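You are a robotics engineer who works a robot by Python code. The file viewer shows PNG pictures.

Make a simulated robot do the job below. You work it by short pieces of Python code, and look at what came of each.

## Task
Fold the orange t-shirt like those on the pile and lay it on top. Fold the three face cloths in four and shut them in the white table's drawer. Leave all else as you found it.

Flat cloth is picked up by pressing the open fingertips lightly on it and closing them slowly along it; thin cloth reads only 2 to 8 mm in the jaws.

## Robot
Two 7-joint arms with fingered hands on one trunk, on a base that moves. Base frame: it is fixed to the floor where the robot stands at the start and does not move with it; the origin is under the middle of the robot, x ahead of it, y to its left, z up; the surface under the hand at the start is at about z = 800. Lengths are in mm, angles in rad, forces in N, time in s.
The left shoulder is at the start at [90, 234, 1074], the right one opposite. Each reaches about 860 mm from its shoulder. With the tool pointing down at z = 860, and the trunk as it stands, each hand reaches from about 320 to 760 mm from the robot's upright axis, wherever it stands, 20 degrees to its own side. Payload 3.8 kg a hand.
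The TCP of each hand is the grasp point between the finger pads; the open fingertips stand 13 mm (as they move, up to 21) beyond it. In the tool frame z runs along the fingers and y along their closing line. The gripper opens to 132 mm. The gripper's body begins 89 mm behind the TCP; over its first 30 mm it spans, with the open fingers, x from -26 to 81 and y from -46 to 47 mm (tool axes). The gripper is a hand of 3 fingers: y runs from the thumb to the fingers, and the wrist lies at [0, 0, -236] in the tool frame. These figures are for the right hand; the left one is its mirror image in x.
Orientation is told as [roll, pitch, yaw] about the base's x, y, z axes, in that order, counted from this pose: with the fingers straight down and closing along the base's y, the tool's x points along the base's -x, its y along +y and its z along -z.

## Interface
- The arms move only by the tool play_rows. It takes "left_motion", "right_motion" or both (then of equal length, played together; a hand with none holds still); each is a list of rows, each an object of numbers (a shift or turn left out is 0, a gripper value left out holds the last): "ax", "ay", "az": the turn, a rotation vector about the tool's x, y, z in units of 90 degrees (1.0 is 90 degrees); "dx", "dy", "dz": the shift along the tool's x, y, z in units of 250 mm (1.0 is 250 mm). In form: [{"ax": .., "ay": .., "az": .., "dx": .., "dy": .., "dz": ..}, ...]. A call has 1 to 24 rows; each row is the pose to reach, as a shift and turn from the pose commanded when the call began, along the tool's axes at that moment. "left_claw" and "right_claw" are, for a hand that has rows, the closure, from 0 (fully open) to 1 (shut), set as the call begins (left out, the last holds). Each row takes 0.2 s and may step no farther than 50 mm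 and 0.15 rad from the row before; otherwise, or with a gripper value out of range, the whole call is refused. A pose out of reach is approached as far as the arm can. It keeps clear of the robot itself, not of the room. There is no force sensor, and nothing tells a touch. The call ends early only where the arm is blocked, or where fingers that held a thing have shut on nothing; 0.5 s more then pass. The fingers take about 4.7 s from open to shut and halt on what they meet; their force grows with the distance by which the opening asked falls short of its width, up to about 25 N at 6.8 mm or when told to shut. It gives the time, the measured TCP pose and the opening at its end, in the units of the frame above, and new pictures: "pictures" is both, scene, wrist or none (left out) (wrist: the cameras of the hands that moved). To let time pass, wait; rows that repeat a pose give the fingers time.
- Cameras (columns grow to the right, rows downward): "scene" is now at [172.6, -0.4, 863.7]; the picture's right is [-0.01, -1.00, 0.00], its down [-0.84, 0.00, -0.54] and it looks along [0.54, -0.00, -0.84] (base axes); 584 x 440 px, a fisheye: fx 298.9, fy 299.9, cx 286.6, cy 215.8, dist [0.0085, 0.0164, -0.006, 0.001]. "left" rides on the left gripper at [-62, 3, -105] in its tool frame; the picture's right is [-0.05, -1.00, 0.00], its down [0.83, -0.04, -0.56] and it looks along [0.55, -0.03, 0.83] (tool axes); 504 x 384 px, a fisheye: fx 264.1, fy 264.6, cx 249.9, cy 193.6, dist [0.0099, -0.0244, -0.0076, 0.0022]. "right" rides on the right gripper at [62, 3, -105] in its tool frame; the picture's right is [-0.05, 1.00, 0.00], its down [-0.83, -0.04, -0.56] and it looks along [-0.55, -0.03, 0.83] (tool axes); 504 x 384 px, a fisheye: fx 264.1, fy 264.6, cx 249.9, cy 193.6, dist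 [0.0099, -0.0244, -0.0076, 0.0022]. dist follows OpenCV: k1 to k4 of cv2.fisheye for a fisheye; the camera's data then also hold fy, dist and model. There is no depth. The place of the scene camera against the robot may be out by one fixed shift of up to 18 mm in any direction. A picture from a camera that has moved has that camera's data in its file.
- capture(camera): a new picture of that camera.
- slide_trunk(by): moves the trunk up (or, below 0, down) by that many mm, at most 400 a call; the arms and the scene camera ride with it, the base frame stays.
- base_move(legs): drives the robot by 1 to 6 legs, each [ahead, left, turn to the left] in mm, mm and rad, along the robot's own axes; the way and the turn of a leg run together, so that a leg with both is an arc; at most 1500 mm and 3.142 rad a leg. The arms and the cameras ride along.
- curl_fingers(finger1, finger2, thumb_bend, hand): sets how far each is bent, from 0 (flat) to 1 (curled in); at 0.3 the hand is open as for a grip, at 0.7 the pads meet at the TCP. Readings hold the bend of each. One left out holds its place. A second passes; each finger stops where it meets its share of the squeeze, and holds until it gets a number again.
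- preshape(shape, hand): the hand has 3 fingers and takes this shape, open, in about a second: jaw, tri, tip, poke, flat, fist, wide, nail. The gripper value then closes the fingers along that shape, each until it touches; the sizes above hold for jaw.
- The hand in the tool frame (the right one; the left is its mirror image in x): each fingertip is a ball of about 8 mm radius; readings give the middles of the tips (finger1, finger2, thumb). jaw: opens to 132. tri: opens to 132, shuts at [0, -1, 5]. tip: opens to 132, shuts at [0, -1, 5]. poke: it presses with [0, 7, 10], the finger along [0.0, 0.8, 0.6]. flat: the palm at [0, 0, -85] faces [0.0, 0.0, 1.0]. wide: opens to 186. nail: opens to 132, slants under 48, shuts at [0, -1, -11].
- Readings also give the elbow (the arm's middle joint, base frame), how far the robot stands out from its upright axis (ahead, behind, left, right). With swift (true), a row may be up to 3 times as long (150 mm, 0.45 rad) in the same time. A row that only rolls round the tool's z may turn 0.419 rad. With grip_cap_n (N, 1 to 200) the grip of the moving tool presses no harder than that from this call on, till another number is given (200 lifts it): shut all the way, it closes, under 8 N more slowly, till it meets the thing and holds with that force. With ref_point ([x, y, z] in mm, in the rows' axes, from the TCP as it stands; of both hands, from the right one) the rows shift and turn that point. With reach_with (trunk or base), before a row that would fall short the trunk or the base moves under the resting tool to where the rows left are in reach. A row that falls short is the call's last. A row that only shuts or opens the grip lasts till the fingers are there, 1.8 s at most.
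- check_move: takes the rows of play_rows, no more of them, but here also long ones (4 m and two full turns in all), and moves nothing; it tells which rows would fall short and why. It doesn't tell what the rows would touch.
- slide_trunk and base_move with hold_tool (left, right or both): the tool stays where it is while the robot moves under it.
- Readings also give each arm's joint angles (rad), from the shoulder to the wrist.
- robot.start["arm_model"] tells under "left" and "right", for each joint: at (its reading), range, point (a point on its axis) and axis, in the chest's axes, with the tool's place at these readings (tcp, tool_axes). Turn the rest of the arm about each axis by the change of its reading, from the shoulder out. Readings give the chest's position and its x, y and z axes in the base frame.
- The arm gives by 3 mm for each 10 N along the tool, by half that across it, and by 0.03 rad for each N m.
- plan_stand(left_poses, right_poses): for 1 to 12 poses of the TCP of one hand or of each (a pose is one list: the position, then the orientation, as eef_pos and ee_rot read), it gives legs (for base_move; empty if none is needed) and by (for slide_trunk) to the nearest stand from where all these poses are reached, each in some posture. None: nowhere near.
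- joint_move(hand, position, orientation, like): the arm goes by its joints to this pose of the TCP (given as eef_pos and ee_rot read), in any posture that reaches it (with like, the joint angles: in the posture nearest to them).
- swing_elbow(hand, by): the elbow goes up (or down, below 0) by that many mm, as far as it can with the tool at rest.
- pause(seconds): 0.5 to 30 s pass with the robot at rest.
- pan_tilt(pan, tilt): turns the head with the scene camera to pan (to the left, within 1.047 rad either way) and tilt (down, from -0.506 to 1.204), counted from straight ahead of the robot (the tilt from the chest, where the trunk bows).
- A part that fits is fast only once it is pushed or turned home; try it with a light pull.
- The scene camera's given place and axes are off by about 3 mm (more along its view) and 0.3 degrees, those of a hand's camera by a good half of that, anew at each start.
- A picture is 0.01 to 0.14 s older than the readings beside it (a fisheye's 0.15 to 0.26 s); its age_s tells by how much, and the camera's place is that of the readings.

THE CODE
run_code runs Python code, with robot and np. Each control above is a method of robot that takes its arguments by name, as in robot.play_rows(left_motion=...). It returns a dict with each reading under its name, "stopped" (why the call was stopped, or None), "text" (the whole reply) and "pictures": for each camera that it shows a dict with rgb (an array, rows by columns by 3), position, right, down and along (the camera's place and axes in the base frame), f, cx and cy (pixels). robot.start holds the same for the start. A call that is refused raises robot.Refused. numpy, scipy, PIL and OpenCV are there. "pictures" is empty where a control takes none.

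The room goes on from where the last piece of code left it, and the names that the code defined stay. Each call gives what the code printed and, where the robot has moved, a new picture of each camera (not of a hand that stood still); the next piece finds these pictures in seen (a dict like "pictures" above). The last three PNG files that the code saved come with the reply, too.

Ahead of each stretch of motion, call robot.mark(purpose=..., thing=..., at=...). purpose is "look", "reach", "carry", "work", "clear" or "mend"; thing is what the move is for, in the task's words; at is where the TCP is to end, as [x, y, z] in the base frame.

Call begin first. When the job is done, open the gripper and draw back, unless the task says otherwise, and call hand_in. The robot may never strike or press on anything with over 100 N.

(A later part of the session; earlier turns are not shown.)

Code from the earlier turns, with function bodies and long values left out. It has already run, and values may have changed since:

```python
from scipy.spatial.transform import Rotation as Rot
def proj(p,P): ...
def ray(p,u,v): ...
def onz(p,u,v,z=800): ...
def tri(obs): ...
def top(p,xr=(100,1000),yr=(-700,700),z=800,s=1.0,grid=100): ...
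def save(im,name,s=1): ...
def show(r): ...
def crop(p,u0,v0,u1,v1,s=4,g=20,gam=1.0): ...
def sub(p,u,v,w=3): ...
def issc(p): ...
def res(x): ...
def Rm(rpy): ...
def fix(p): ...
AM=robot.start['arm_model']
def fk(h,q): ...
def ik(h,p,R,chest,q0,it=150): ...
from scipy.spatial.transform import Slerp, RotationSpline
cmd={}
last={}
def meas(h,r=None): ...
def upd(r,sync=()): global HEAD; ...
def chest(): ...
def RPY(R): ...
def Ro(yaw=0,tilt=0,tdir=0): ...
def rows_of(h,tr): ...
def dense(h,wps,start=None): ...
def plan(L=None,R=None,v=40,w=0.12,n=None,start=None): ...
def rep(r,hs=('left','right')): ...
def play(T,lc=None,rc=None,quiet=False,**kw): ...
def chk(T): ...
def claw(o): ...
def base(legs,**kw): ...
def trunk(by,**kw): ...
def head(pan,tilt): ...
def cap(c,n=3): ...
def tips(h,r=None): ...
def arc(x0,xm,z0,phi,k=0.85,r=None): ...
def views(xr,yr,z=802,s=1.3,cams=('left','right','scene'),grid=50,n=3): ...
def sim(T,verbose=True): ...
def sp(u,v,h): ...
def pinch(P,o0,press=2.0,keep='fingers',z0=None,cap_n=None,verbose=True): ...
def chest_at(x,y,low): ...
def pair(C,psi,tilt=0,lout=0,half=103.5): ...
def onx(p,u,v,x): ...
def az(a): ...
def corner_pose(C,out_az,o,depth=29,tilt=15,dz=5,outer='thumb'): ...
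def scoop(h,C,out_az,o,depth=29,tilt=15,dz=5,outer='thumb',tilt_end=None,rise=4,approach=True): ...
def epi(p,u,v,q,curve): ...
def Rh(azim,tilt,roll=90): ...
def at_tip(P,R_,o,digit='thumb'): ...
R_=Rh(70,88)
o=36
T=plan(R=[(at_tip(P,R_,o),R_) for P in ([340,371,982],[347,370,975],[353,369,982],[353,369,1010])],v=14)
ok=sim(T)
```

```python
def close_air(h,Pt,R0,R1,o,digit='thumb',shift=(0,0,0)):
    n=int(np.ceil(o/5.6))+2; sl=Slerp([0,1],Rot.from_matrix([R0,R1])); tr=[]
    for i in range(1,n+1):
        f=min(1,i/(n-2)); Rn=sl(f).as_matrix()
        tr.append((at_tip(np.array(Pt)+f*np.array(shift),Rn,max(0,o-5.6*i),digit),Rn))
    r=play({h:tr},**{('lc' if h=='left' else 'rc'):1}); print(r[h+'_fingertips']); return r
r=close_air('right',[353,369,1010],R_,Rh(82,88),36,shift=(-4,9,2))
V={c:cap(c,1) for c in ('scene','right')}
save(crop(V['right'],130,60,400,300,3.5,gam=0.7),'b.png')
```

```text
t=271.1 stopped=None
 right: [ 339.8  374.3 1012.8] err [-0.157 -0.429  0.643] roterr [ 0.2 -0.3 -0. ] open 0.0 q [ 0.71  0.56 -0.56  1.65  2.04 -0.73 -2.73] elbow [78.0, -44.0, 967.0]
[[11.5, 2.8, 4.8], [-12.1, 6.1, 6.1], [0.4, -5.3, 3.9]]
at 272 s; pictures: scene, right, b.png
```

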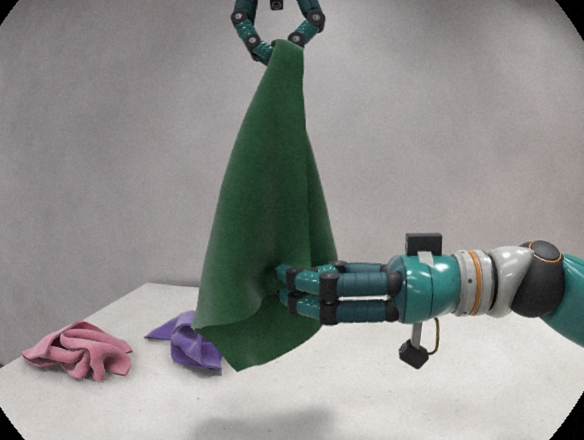

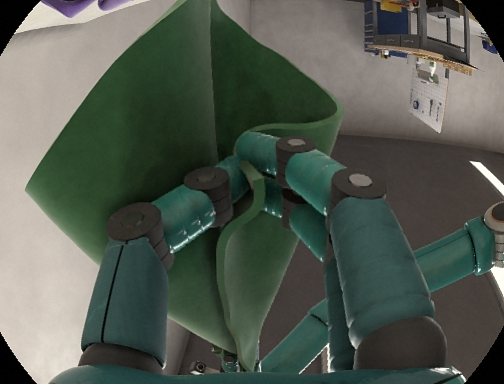

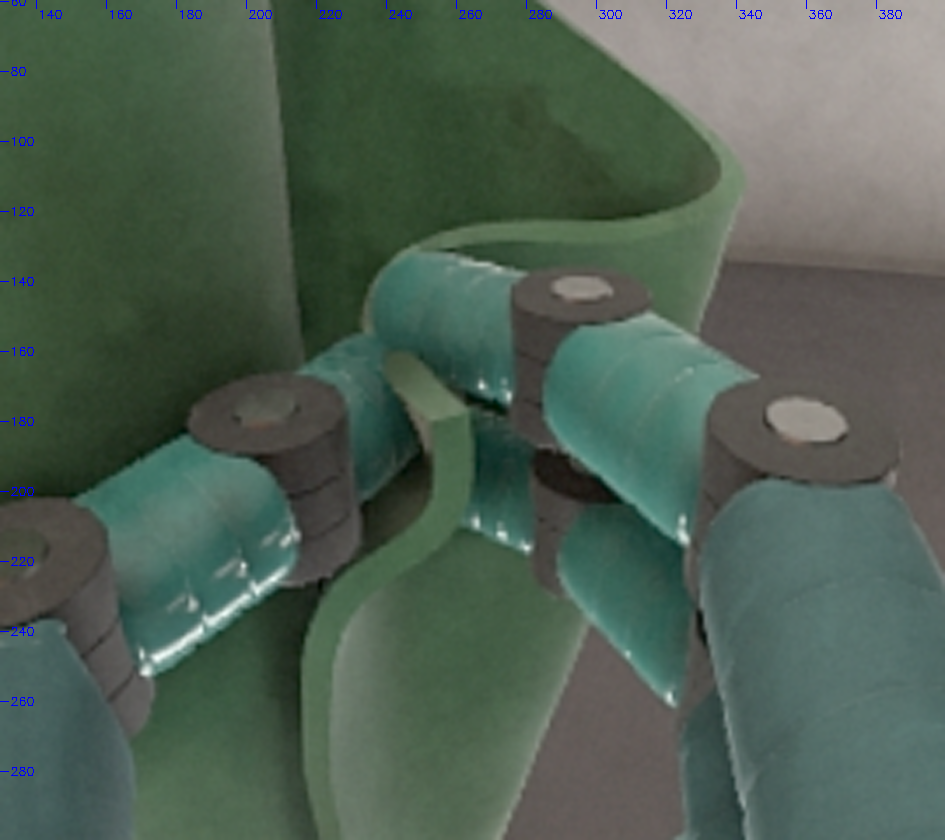

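```python
robot.mark(purpose='work',thing='green face cloth: spread it by two corners',at=[385,214,1175])
L=[([375,420,1240],Ro(35,6,-120)),([382,438,1215],Ro(65,18,-105)),([385,442,1178],Ro(90,30,-90))]
R=[([345,290,1065],Rh(86,62)),([370,232,1130],Rh(90,35)),([385,214,1178],Rh(90,12))]
T=plan(L,R,v=30); ok=sim(T); print([round(np.linalg.norm(a[0]-b[0])) for a,b in zip(T['left'],T['right'])])
if ok:
    r=play(T); V={c:cap(c,1) for c in ('scene','right','left')}
    save(crop(V['scene'],120,20,500,420,2.6,gam=0.7),'a.png')
```

```text
left err 0.2 margins [0.8  1.04 1.13 0.86 1.73 0.12 2.33] q4 0.9 1.28 elbow z 1324
right err 0.2 margins [1.18 0.99 1.59 0.78 0.84 0.17 0.31] q4 1.2 1.73 elbow z 974
[229, 227, 223, 220, 219, 220, 221, 221, 221, 222, 223, 223, 224, 226, 227, 228, 228]
t=276.1 stopped=None
 left: [ 384.5  442.2 1178.1] err [-0.5  0.2  0.1] roterr [-0.   0.1  0.1] open 2.8 q [ 1.94  1.03 -1.43  1.28 -0.82  1.4   0.67] elbow [139.2, 720.1, 1323.8]
 right: [ 384.8  213.9 1177.9] err [-0.2 -0.1 -0.1] roterr [-0.  -0.2 -0. ] open 0.0 q [ 1.79  0.82 -0.99  1.2   1.81 -1.83 -2.26] elbow [178.8, -14.9, 1285.0]
at 277 s; pictures: scene, right, left, a.png
```

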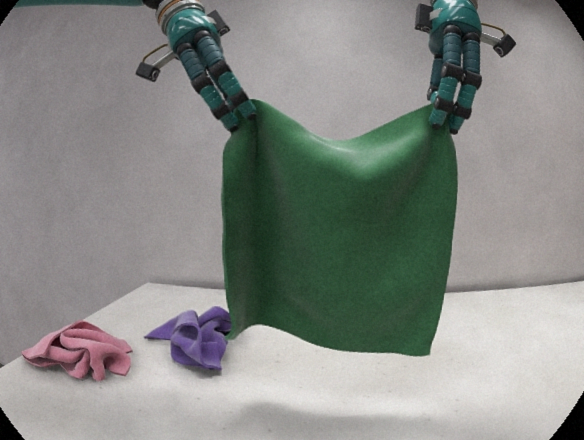

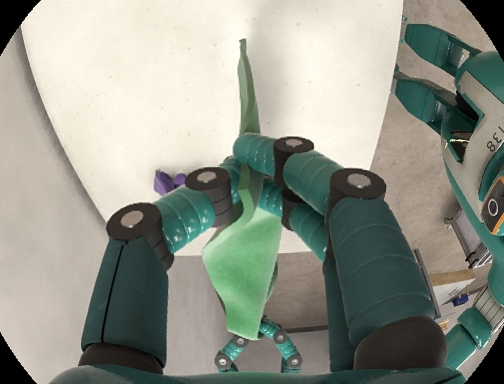

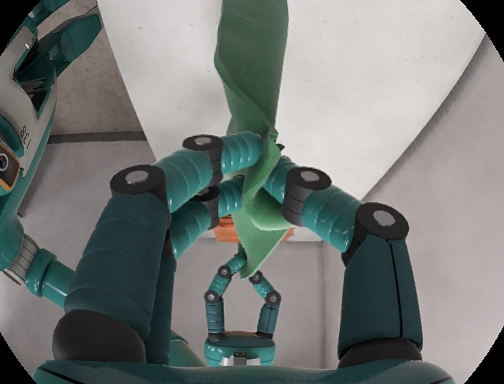

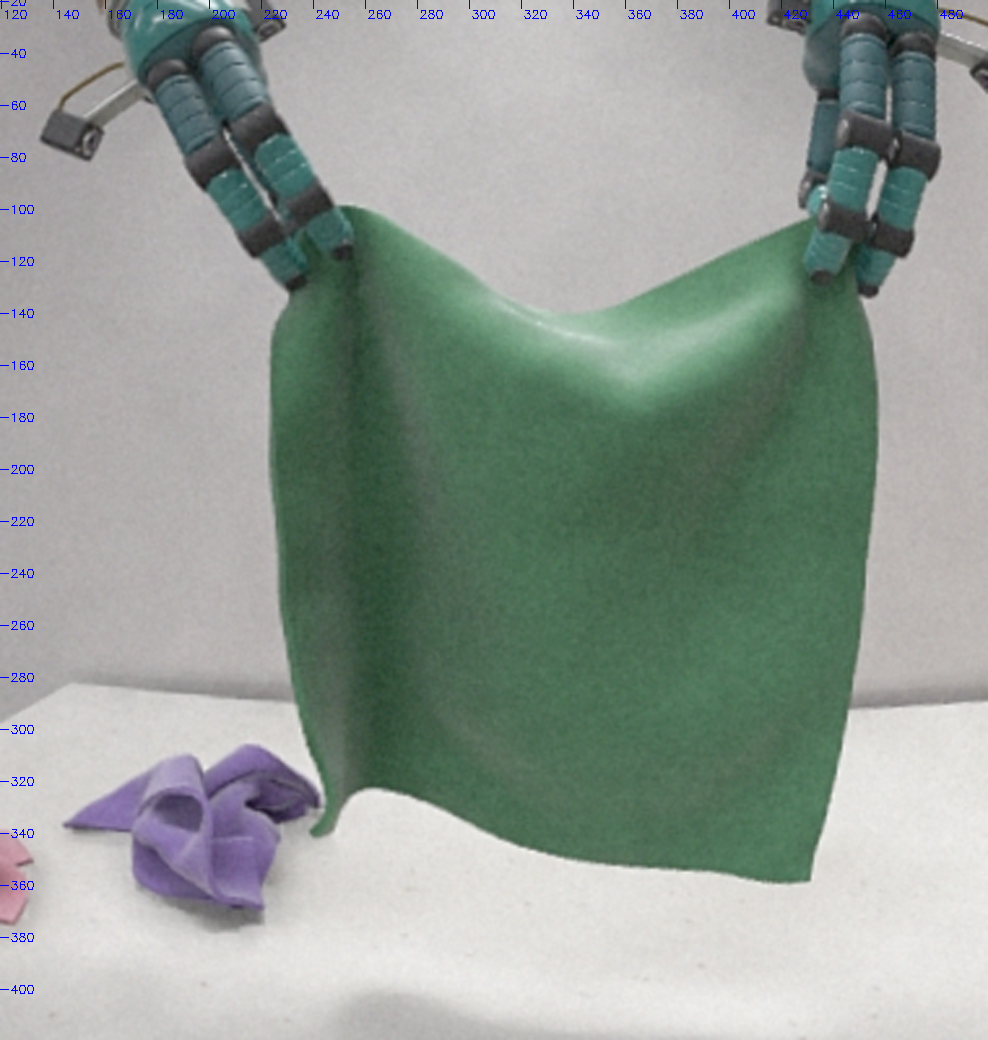

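```python
print(cmd)
s=cap('scene',3); save(s['rgb'],'s.png',2)
```

```text
{'left': (array([ 385.,  442., 1178.]), array([[-0.   , -1.   ,  0.   ],
       [-0.866,  0.   , -0.5  ],
       [ 0.5  , -0.   , -0.866]])), 'right': (array([ 385.,  214., 1178.]), array([[-0.   , -1.   , -0.   ],
       [-0.978,  0.   ,  0.208],
       [-0.208,  0.   , -0.978]]))}
at 279 s; pictures: s.png
```

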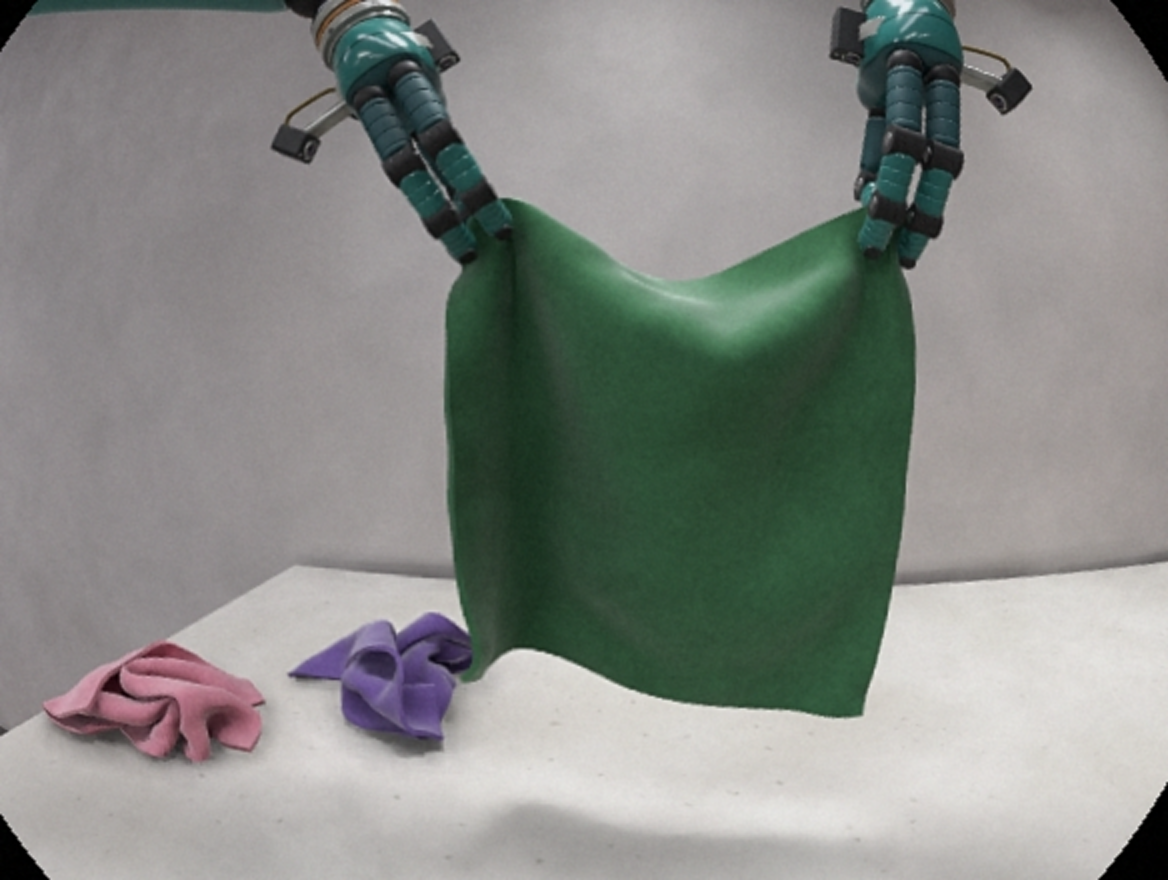

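```python
robot.mark(purpose='carry',thing='green face cloth',at=[490,110,1130])
r=base([[0,-335,0]])
print({k:v for k,v in r.items() if k not in ('text','pictures')}.keys())
print(cmd, chest())
pl,pr=cmd['left'][0],cmd['right'][0]; yc=(pl[1]+pr[1])/2
Rl0=Ro(90,30,-90); Rr0=Rh(90,12)
T=plan(L=[((490,yc+122,1135),Rl0)],R=[((490,yc-122,1135),Rr0)],v=25)
print(sim(T))
# look ahead at the later poses
for nm,h,p,R in [('lay','left',(320,yc+122,950),Ro(95,28,-100)),('lay','right',(320,yc-122,950),Rr0),('end','left',(440,yc+122,828),Ro(125,20,30)),('end','right',(450,yc-122,835),Ro(90,15,180))]:
    q,e,el=ik(h,np.array(p,float),R,chest(),np.array(last[h+'_joint angles']),200); lo,hi=np.array(AM[h]['range']).T
    print(nm,h,round(e,1),q.round(2),np.minimum(q-lo,hi-q).round(2),el.round())
```

```text
stopped:None | time:281.9 | left_eef_pos:[385.9, 105.3, 1178.2] | left_ee_rot:[0.0, 0.522, 1.569] | left_opening:2.8 | right_eef_pos:[385.7, -122.4, 1177.7] | right_ee_rot:[-0.004, -0.211, 1.569] | right_opening:0.0 | robot x, y, heading:[-141.5, -6.5, 0.003] | chest position:[-157.0, -8.1, 1183.4] | trunk travel left (down, up):[-482.0, 0.0]
dict_keys(['stopped', 'time', 'left_eef_pos', 'left_ee_rot', 'left_opening', 'left_shape', 'left_bend', 'left_fingertips', 'left_joint angles', 'left_elbow', 'right_eef_pos', 'right_ee_rot', 'right_opening', 'right_shape', 'right_bend', 'right_fingertips', 'right_joint angles', 'right_elbow', 'trunk travel left (down, up)', 'robot x, y, heading', 'stands out', 'chest position', 'chest axes', 'head pan, tilt'])
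{'left': (array([ 385.9,  105.3, 1178.2]), array([[-0.002, -1.   , -0.001],
       [-0.867,  0.002, -0.499],
       [ 0.499,  0.   , -0.867]])), 'right': (array([ 385.7, -122.4, 1177.7]), array([[-0.002, -1.   ,  0.004],
       [-0.978,  0.003,  0.209],
       [-0.209, -0.004, -0.978]]))} (array([-157. ,   -8.1, 1183.4]), array([[ 0.993,  0.002, -0.12 ],
       [-0.002,  1.   ,  0.001],
       [ 0.12 , -0.001,  0.993]]))
left err 0.2 margins [1.04 0.99 1.11 0.34 2.02 0.37 2.35] q4 0.38 1.25 elbow z 1279
right err 4.9 margins [1.04 0.8  1.44 0.15 1.06 0.18 0.12] q4 0.19 1.17 elbow z 1281
False
lay left 0.0 [ 1.62  1.1  -1.6   1.69 -1.    0.98  0.78] [1.34 1.47 0.97 0.82 1.87 1.03 2.22] [ 137.  426. 1243.]
lay right 0.0 [ 1.34  0.95 -1.08  1.76  1.6  -1.44 -2.07] [1.62 1.35 1.48 0.75 1.27 0.57 0.93] [ 152. -427. 1167.]
end left 0.2 [ 1.75  0.52 -2.01  1.29 -1.63  0.94  1.83] [1.21 0.92 0.55 1.22 1.23 1.07 1.17] [ 207.  258. 1220.]
end right 23.1 [ 1.51  0.27 -1.4   0.35  1.71 -1.57 -2.78] [1.46 0.68 1.17 0.32 1.15 0.44 0.22] [ 193. -168. 1129.]
at 282 s; pictures: scene, right, left
```

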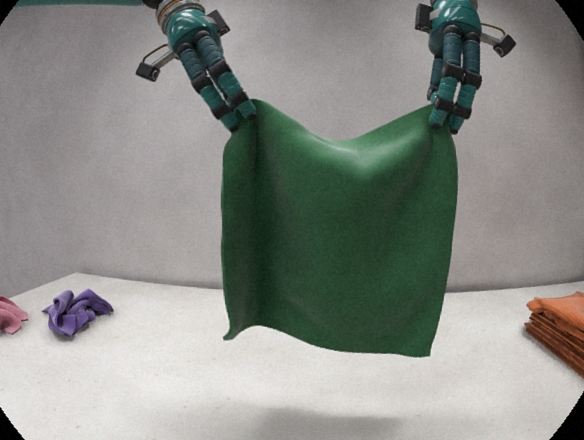

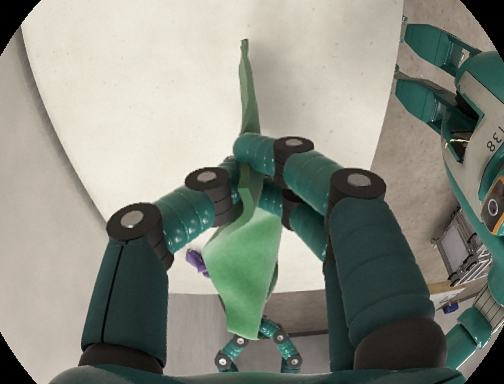

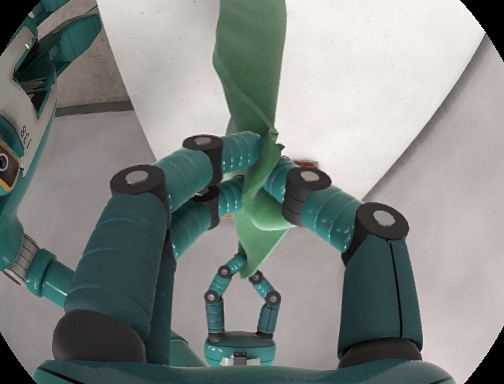

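```python
l=cap('left',4); r_=cap('right',4)
save(crop(l,170,0,360,290,4,0,1.0),'a.png'); save(crop(r_,160,20,350,350,3.5,0,1.0),'b.png')
for x in (380,400,420,440):
  for R,nm in ((Ro(90,0,0),'vert'),(Ro(90,12,180),'in12'),(Ro(90,25,180),'in25'),(Ro(75,12,150),'y75')):
    q,e,el=ik('right',np.array([x,yc-122,835.]),R,chest(),np.array(last['right_joint angles']),200); lo,hi=np.array(AM['right']['range']).T
    print(x,nm,round(e,1),q.round(2),np.minimum(q-lo,hi-q).min().round(2))
```

```text
380 vert 0.1 [ 1.34  0.67 -1.28  1.34  1.39 -1.41 -2.2 ] 0.6
380 in12 0.2 [ 1.38  0.54 -1.26  1.02  1.55 -1.56 -2.41] 0.45
380 in25 0.3 [ 1.47  0.21 -1.29  0.26  1.65 -1.75 -2.81] 0.19
380 y75 0.1 [ 1.34  0.61 -1.23  1.1   1.59 -1.48 -2.16] 0.53
400 vert 0.1 [ 1.36  0.63 -1.27  1.22  1.41 -1.41 -2.27] 0.6
400 in12 0.0 [ 1.41  0.47 -1.26  0.85  1.56 -1.56 -2.5 ] 0.45
400 in25 16.7 [ 1.49  0.27 -1.39  0.35  1.75 -1.72 -2.77] 0.23
400 y75 0.3 [ 1.37  0.55 -1.22  0.95  1.59 -1.49 -2.24] 0.52
420 vert 0.1 [ 1.38  0.57 -1.27  1.09  1.42 -1.41 -2.35] 0.6
420 in12 0.1 [ 1.44  0.38 -1.26  0.62  1.56 -1.57 -2.63] 0.37
420 in25 32.3 [ 1.49  0.27 -1.38  0.35  1.75 -1.71 -2.78] 0.22
420 y75 0.1 [ 1.4   0.47 -1.22  0.76  1.6  -1.5  -2.35] 0.5
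440 vert 0.2 [ 1.4   0.51 -1.26  0.94  1.43 -1.4  -2.44] 0.56
440 in12 3.9 [ 1.51  0.19 -1.3   0.19  1.6  -1.56 -2.86] 0.14
440 in25 47.1 [ 1.5   0.31 -1.43  0.41  1.8  -1.67 -2.76] 0.24
440 y75 0.1 [ 1.45  0.34 -1.22  0.46  1.61 -1.51 -2.51] 0.42
at 286 s; pictures: a.png, b.png
```

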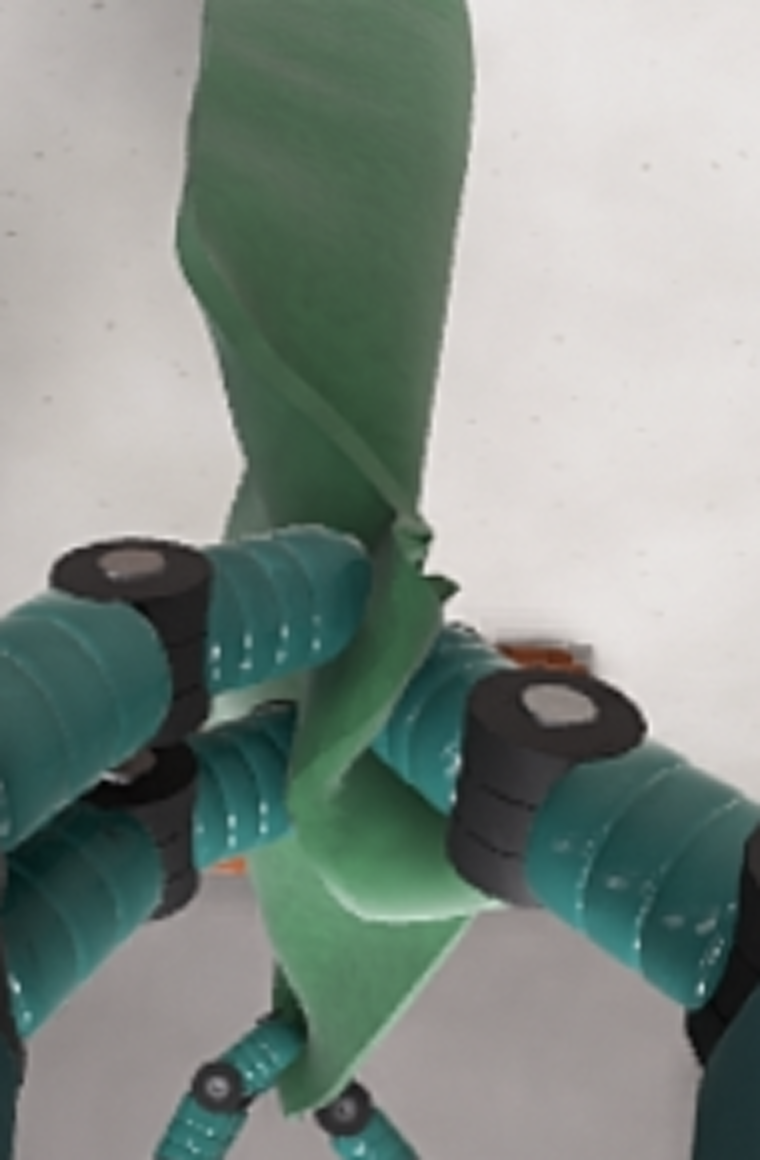

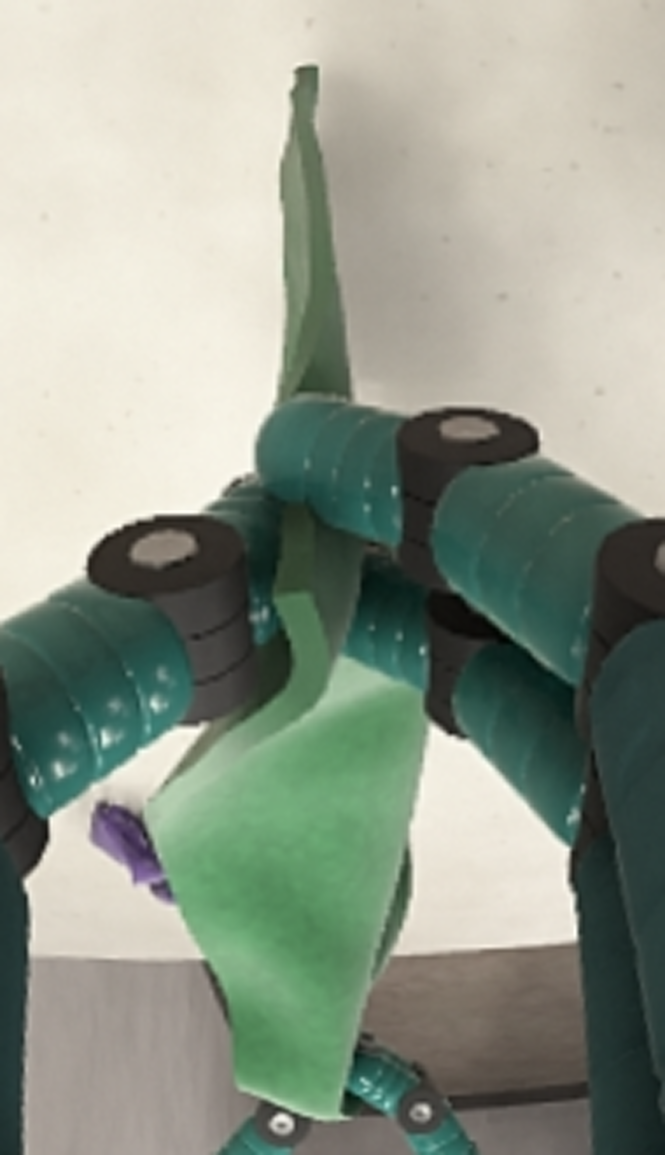

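```python
yc=-8
robot.mark(purpose='work',thing='green face cloth',at=[290,yc+123,965])
Rl1=Ro(92,26,-88); Rr1=Rh(90,8)
W=[(450,1135,120),(440,1085,123),(395,1050,123),(335,1010,123),(290,968,123)]
T=plan(L=[((x,yc+h,z),Rl0 if i==0 else Rl1) for i,(x,z,h) in enumerate(W)],R=[((x,yc-h,z),Rr0 if i==0 else Rr1) for i,(x,z,h) in enumerate(W)],v=18)
print(len(T['left']))
if sim(T):
    play(T); head(0,0.45)
    V=views((180,560),(-230,230),802,2.0)
    save(V['scene']['rgb'],'c.png',2)
```

```text
22
left err 0.3 margins [1.03 1.25 0.93 0.58 1.71 0.54 2.08] q4 0.92 1.93 elbow z 1268
right err 0.2 margins [1.15 1.06 1.47 0.63 1.06 0.18 0.48] q4 0.83 1.88 elbow z 1184
t=290.4 stopped=None
 left: [290.2 116.2 968. ] err [0.2 1.2 0. ] roterr [-0.   0.1 -0.1] open 2.8 q [ 1.69  1.21 -1.63  1.92 -1.15  0.88  0.92] elbow [114.0, 448.1, 1267.2]
 right: [ 290.  -129.9  968.3] err [0.  1.1 0.3] roterr [-0.  -0.2 -0.2] open 0.0 q [ 1.38  0.97 -1.08  1.88  1.59 -1.51 -1.95] elbow [152.0, -427.0, 1180.8]
at 292 s; pictures: scene, right, left, a.png, b.png, c.png
```

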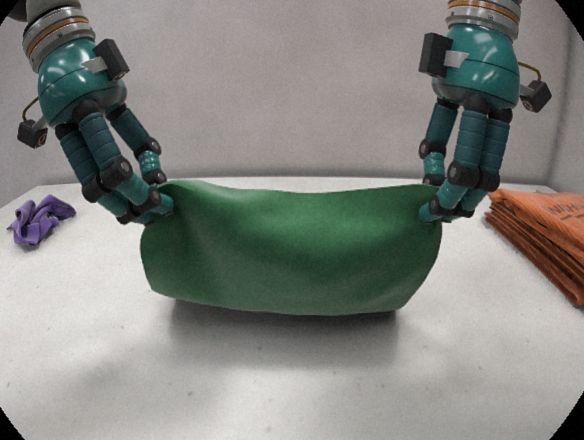

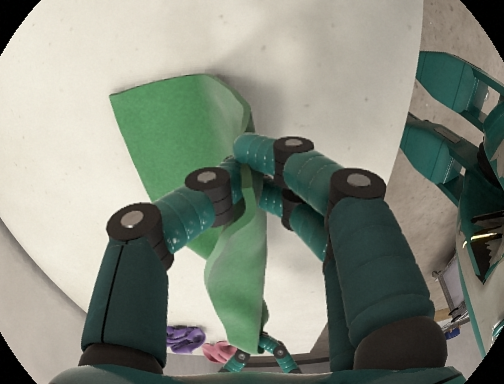

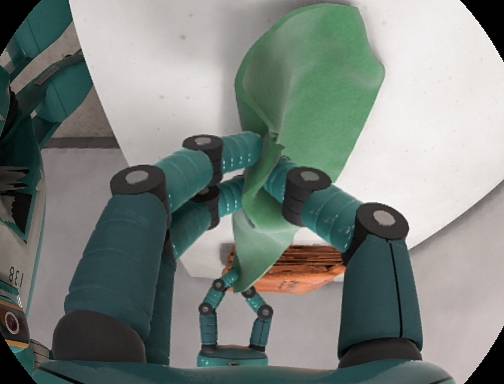

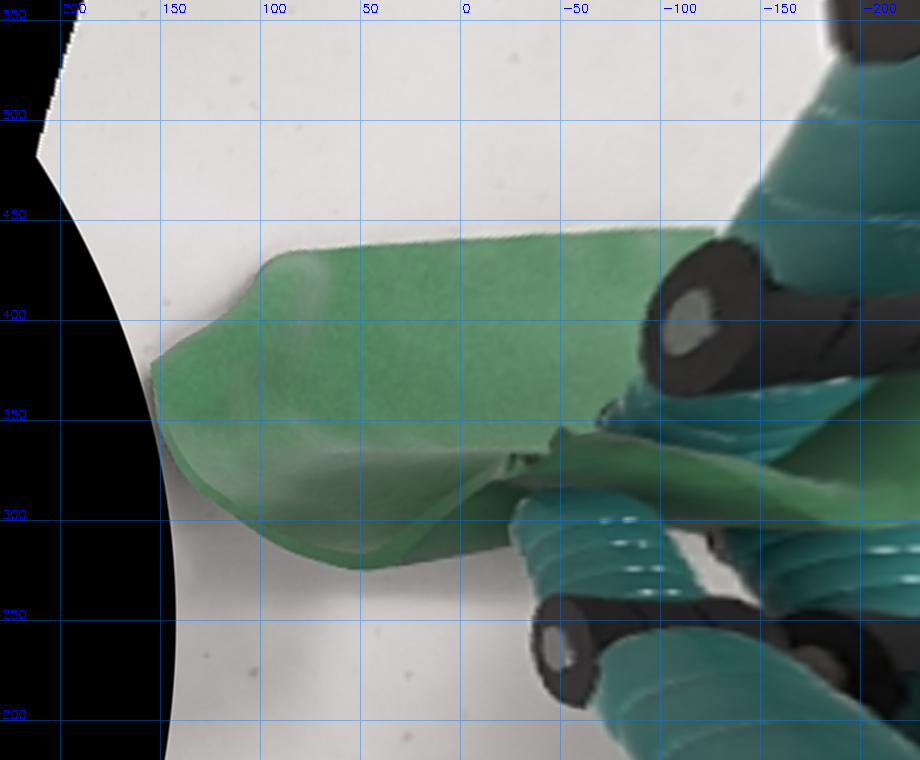

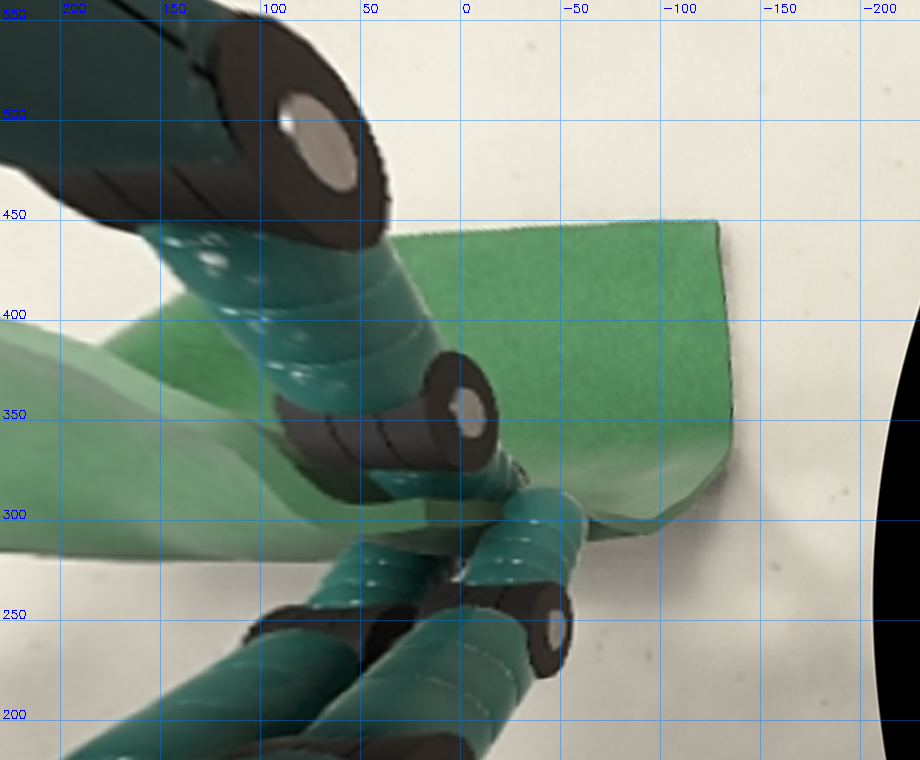

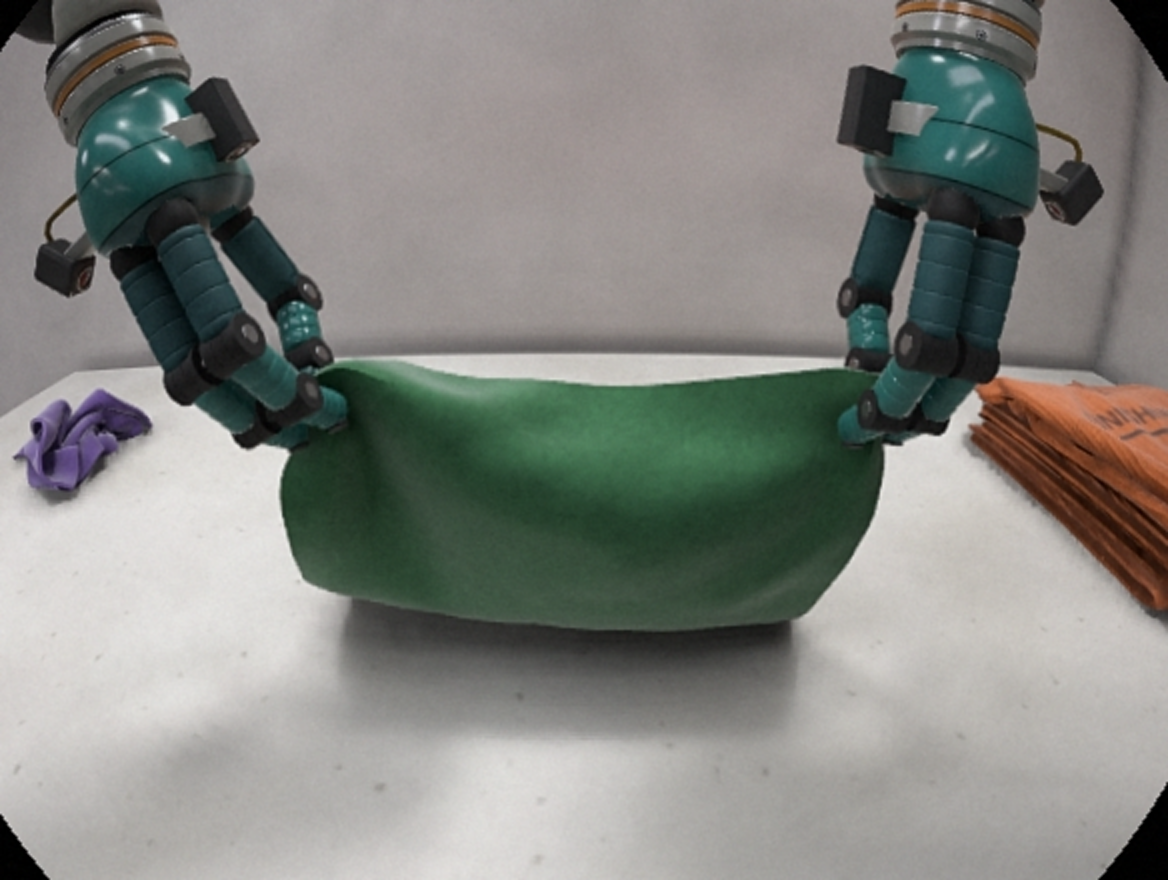

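```python
l=V['left']
save(crop(l,220,0,410,170,5,20,1.0),'a.png')
for nm,(u,v) in dict(A=(384,72),B=(358,8),C=(370,42)).items(): print(nm,onz(l,u,v,810).round())
```

```text
A [427.  95. 810.]
B [376. 156. 810.]
C [399. 125. 810.]
at 292 s; pictures: a.png
```

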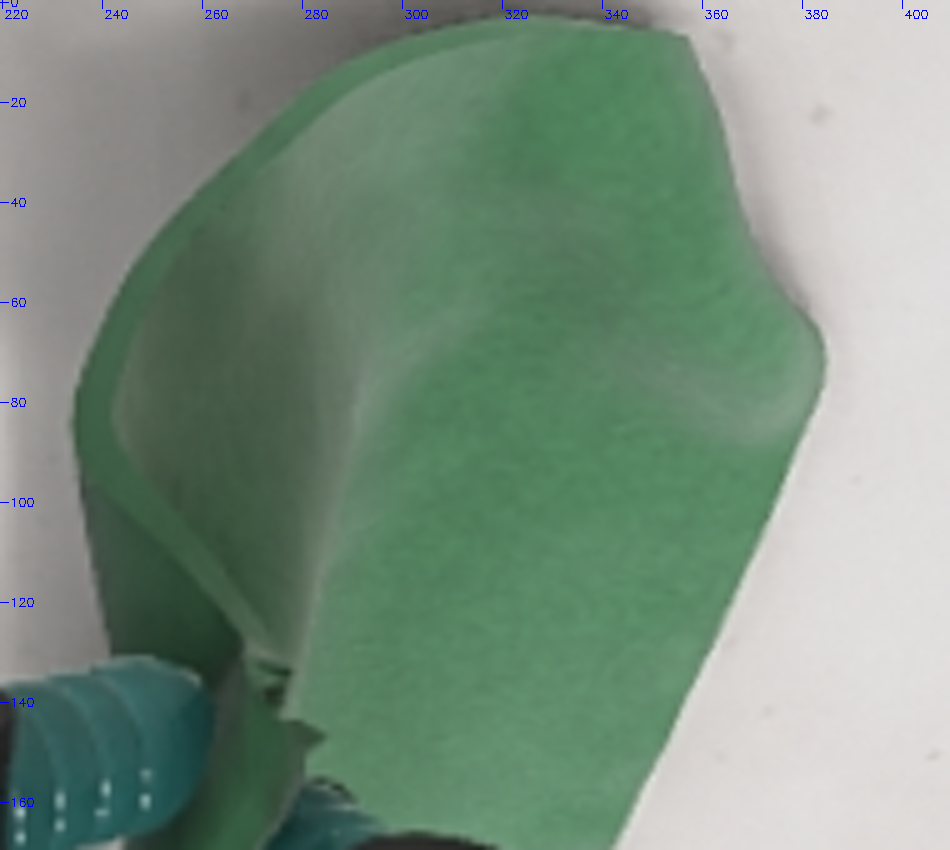

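```python
yc=-48
robot.mark(purpose='mend',thing='green face cloth',at=[215,yc+123,975])
T=plan(L=[((250,yc+20+123,990),Rl1),((212,yc+123,985),Rl1)],R=[((250,yc+20-123,990),Rr1),((212,yc-123,985),Rr1)],v=14)
print(len(T['left']))
if sim(T):
    play(T)
    V=views((130,510),(-270,190),802,2.0,cams=('left','right'))
```

```text
9
left err 0.3 margins [1.17 1.33 0.9  0.29 1.55 1.13 1.72] q4 1.94 2.23 elbow z 1269
right err 0.3 margins [1.58 1.37 1.49 0.3  1.19 0.48 1.05] q4 1.9 2.21 elbow z 1183
t=294.1 stopped=None
 left: [212.5  76.3 985. ] err [0.5 1.3 0. ] roterr [-0.  -0.1 -0. ] open 2.8 q [ 1.79  1.23 -1.66  2.22 -1.31  0.8   1.27] elbow [109.0, 446.1, 1289.9]
 right: [ 212.2 -169.6  985.3] err [0.2 1.4 0.3] roterr [-0.1 -0.2 -0.2] open 0.0 q [ 1.33  1.2  -1.03  2.22  1.66 -1.49 -1.83] elbow [104.9, -480.9, 1201.9]
at 294 s; pictures: scene, right, left, a.png, b.png
```

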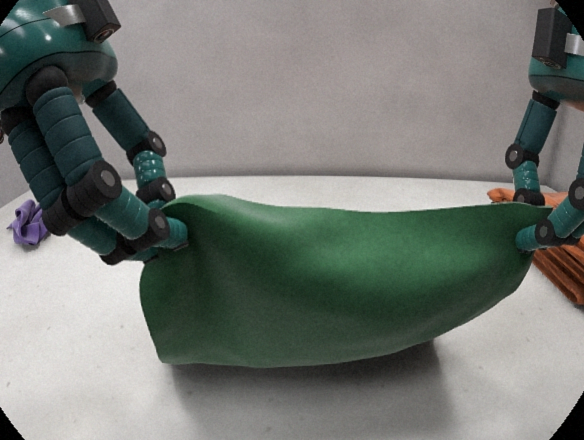

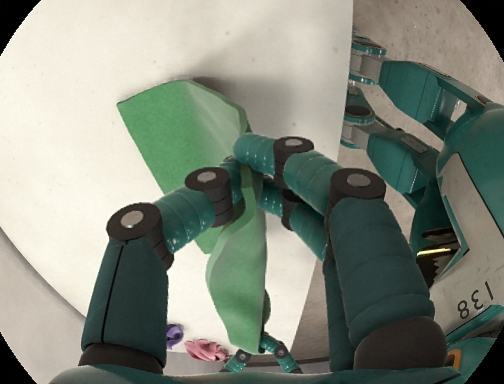

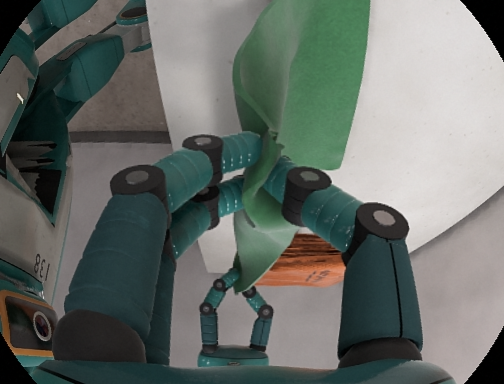

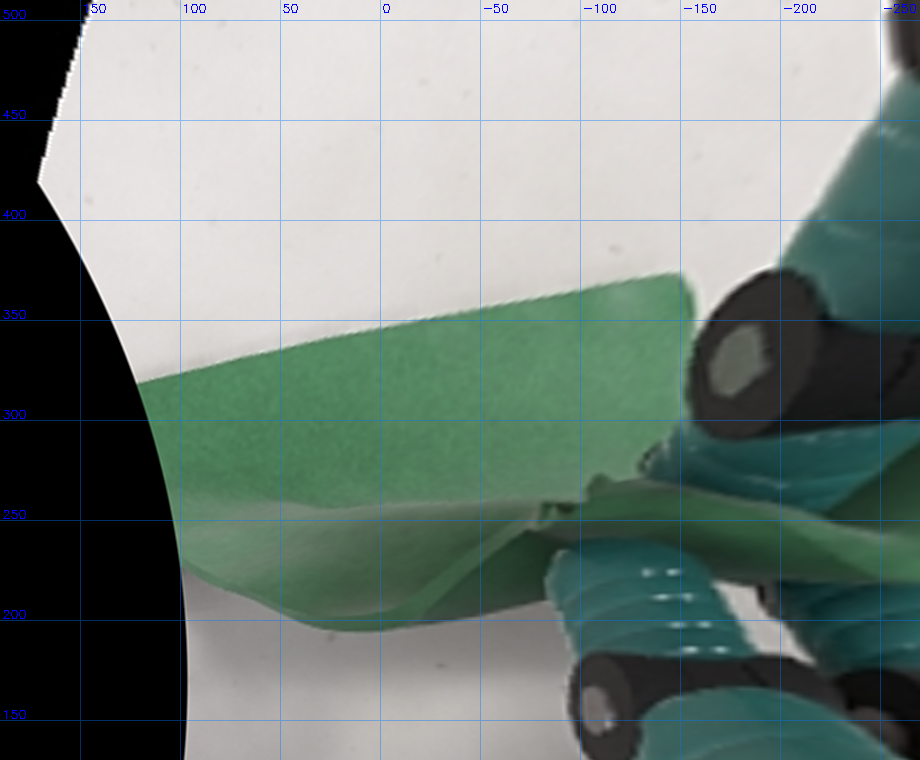

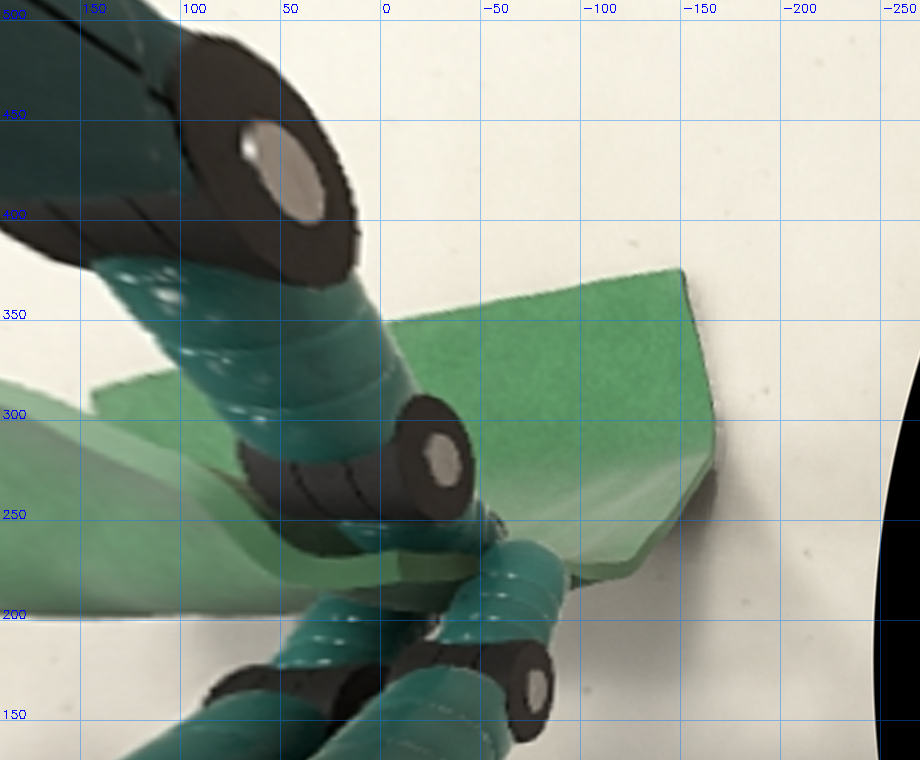

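```python
cR=np.array([375,-151.]); cL=np.array([315,144.])
vv=(cL-cR)/np.linalg.norm(cL-cR); uu=np.array([vv[1],-vv[0]]); ang=np.degrees(np.arctan2(uu[1],uu[0])); print(ang)
def PR(u,v,z): return np.r_[cR+u*uu+v*vv,z]
def PL(u,v,z): return np.r_[cL+u*uu+v*vv,z]
robot.mark(purpose='work',thing='green face cloth',at=list(PL(-48,-37,838)))
Lw=[(PL(-125,-41,948),Ro(95+ang,20,-85+ang)),(PL(-108,-39,905),Ro(105+ang,10,-60+ang)),(PL(-78,-37,866),Ro(118+ang,10,20+ang)),(PL(-50,-37,838),Ro(125+ang,18,35+ang))]
Rw=[(PR(-145,16,948),Ro(90+ang*.6,8,100)),(PR(-115,17,905),Ro(90+ang,8,140+ang)),(PR(-78,18,868),Ro(90+ang,14,170+ang)),(PR(-45,18,843),Ro(90+ang,22,180+ang))]
T=plan(L=Lw,R=Rw,v=18)
print(len(T['left']))
if sim(T):
    play(T)
    V=views((130,450),(-230,230),808,2.2)
```

```text
11.49656301758578
14
left err 0.3 margins [1.13 1.02 0.64 0.2  1.04 0.83 0.48] q4 1.9 2.32 elbow z 1241
right err 0.2 margins [1.59 0.97 1.27 0.31 1.2  0.31 0.47] q4 1.11 2.21 elbow z 1122
t=297.4 stopped=None
 left: [273.7  99.1 838.1] err [0.322 1.323 0.1  ] roterr [-0.1  0.1 -0.1] open 2.8 q [ 1.78  0.63 -1.92  1.9  -1.82  1.18  2.52] elbow [201.0, 288.0, 1239.0]
 right: [ 327.  -140.9  844. ] err [-0.315  1.43   1.   ] roterr [-0.2  0.1 -0.1] open 0.0 q [ 1.37  0.57 -1.27  1.11  1.63 -1.71 -2.53] elbow [191.9, -316.0, 1120.0]
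at 297 s; pictures: scene, right, left, a.png, b.png, c.png
```

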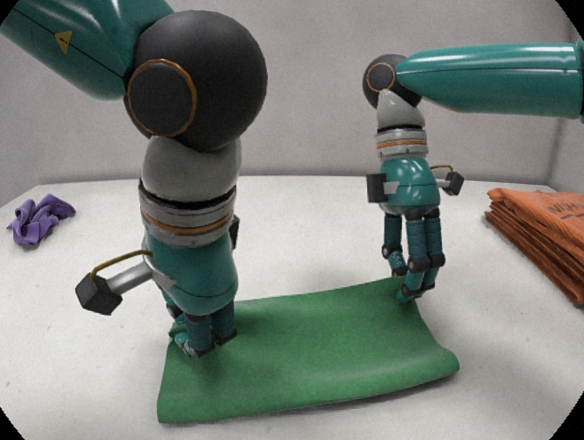

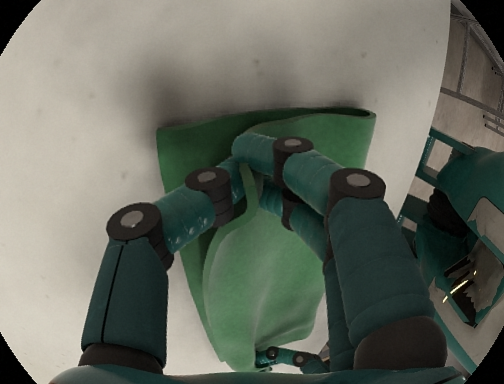

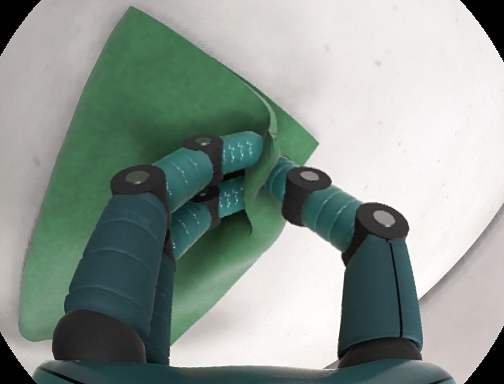

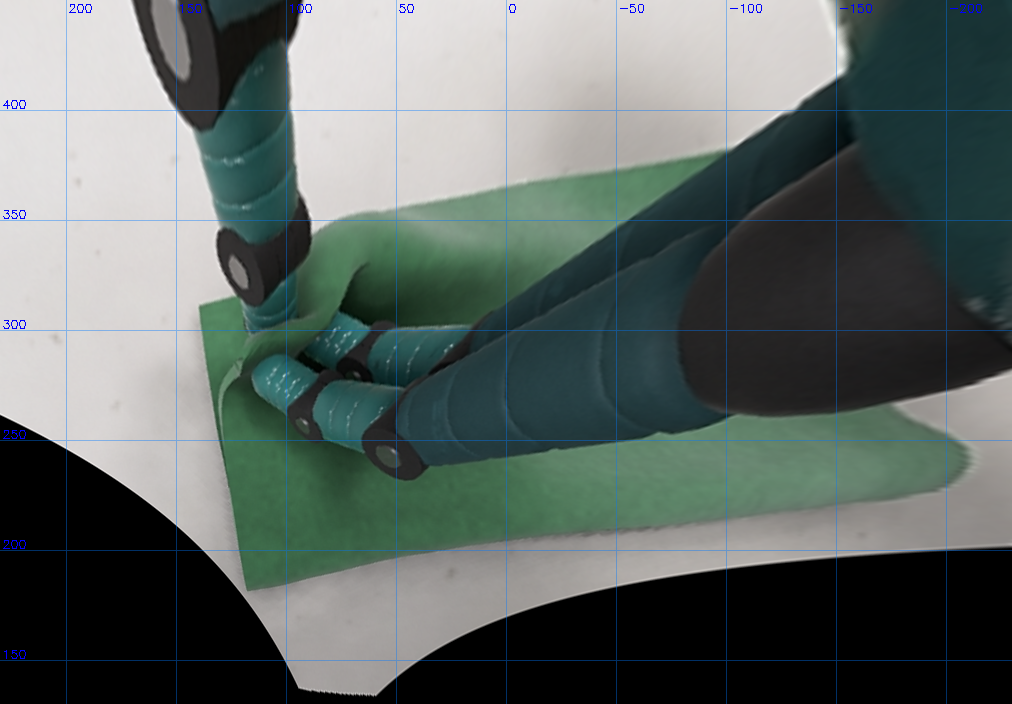

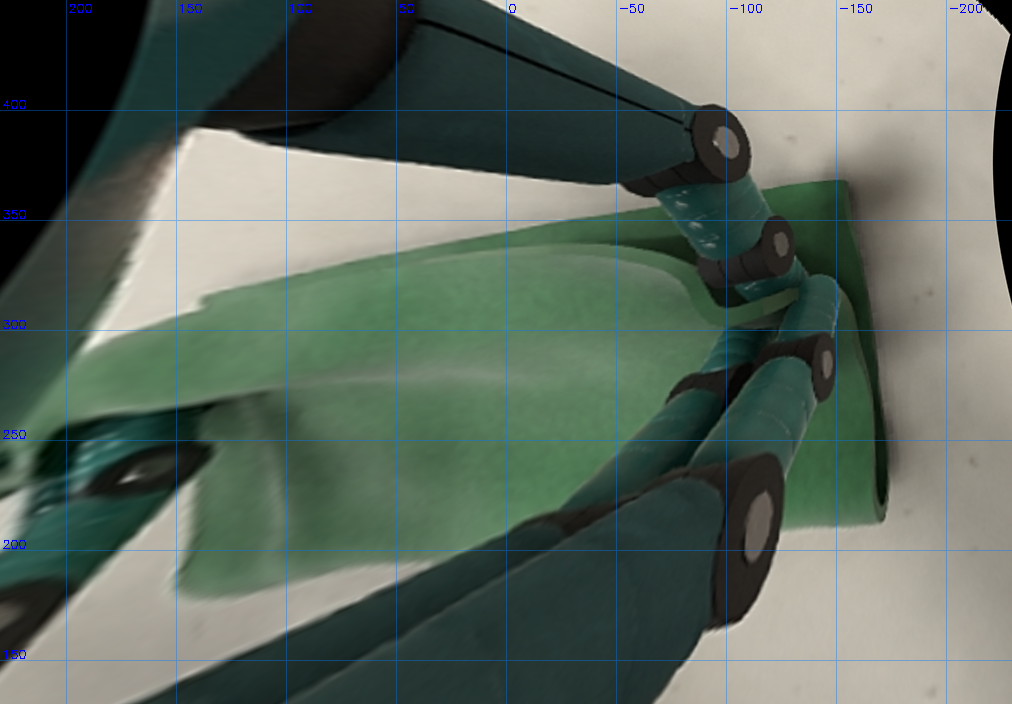

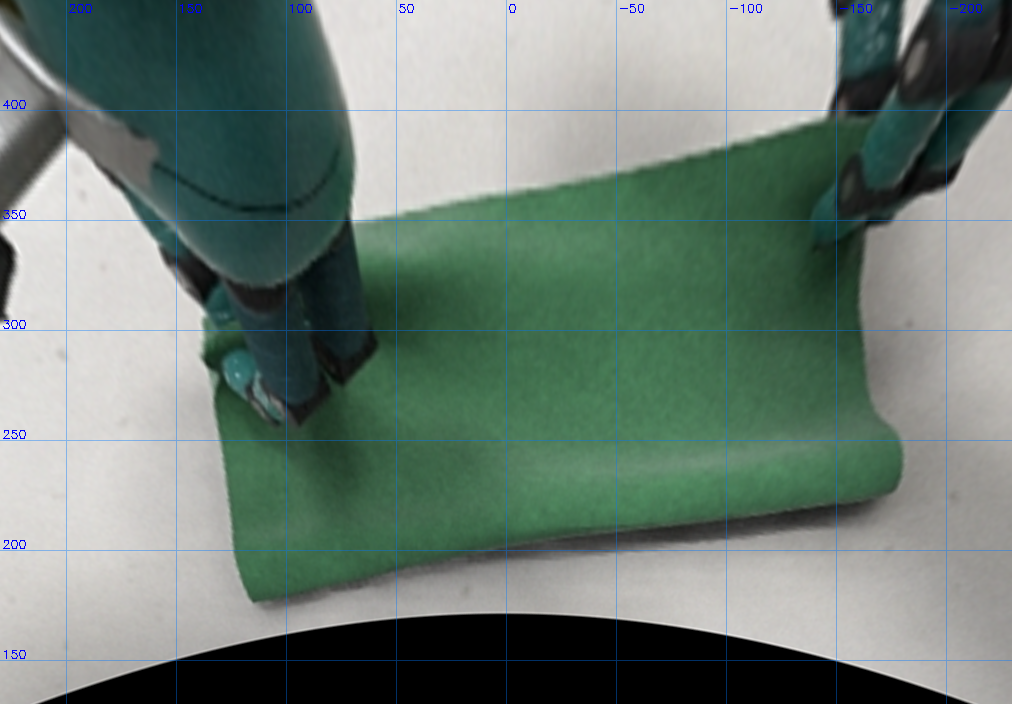

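```python
l,r_,s=V['left'],V['right'],V['scene']
save(crop(l,100,0,340,270,4,20,0.8),'a.png'); save(crop(r_,140,90,390,260,4.5,20,0.7),'b.png'); save(crop(s,140,260,480,440,3.5,20,0.8),'c.png')
print(l['position'],r_['position'],s['position'])
```

```text
[205.3 116.3 937.1] [ 376.1 -194.1  943. ] [  69.674    2.578 1060.4  ]
at 297 s; pictures: a.png, b.png, c.png
```

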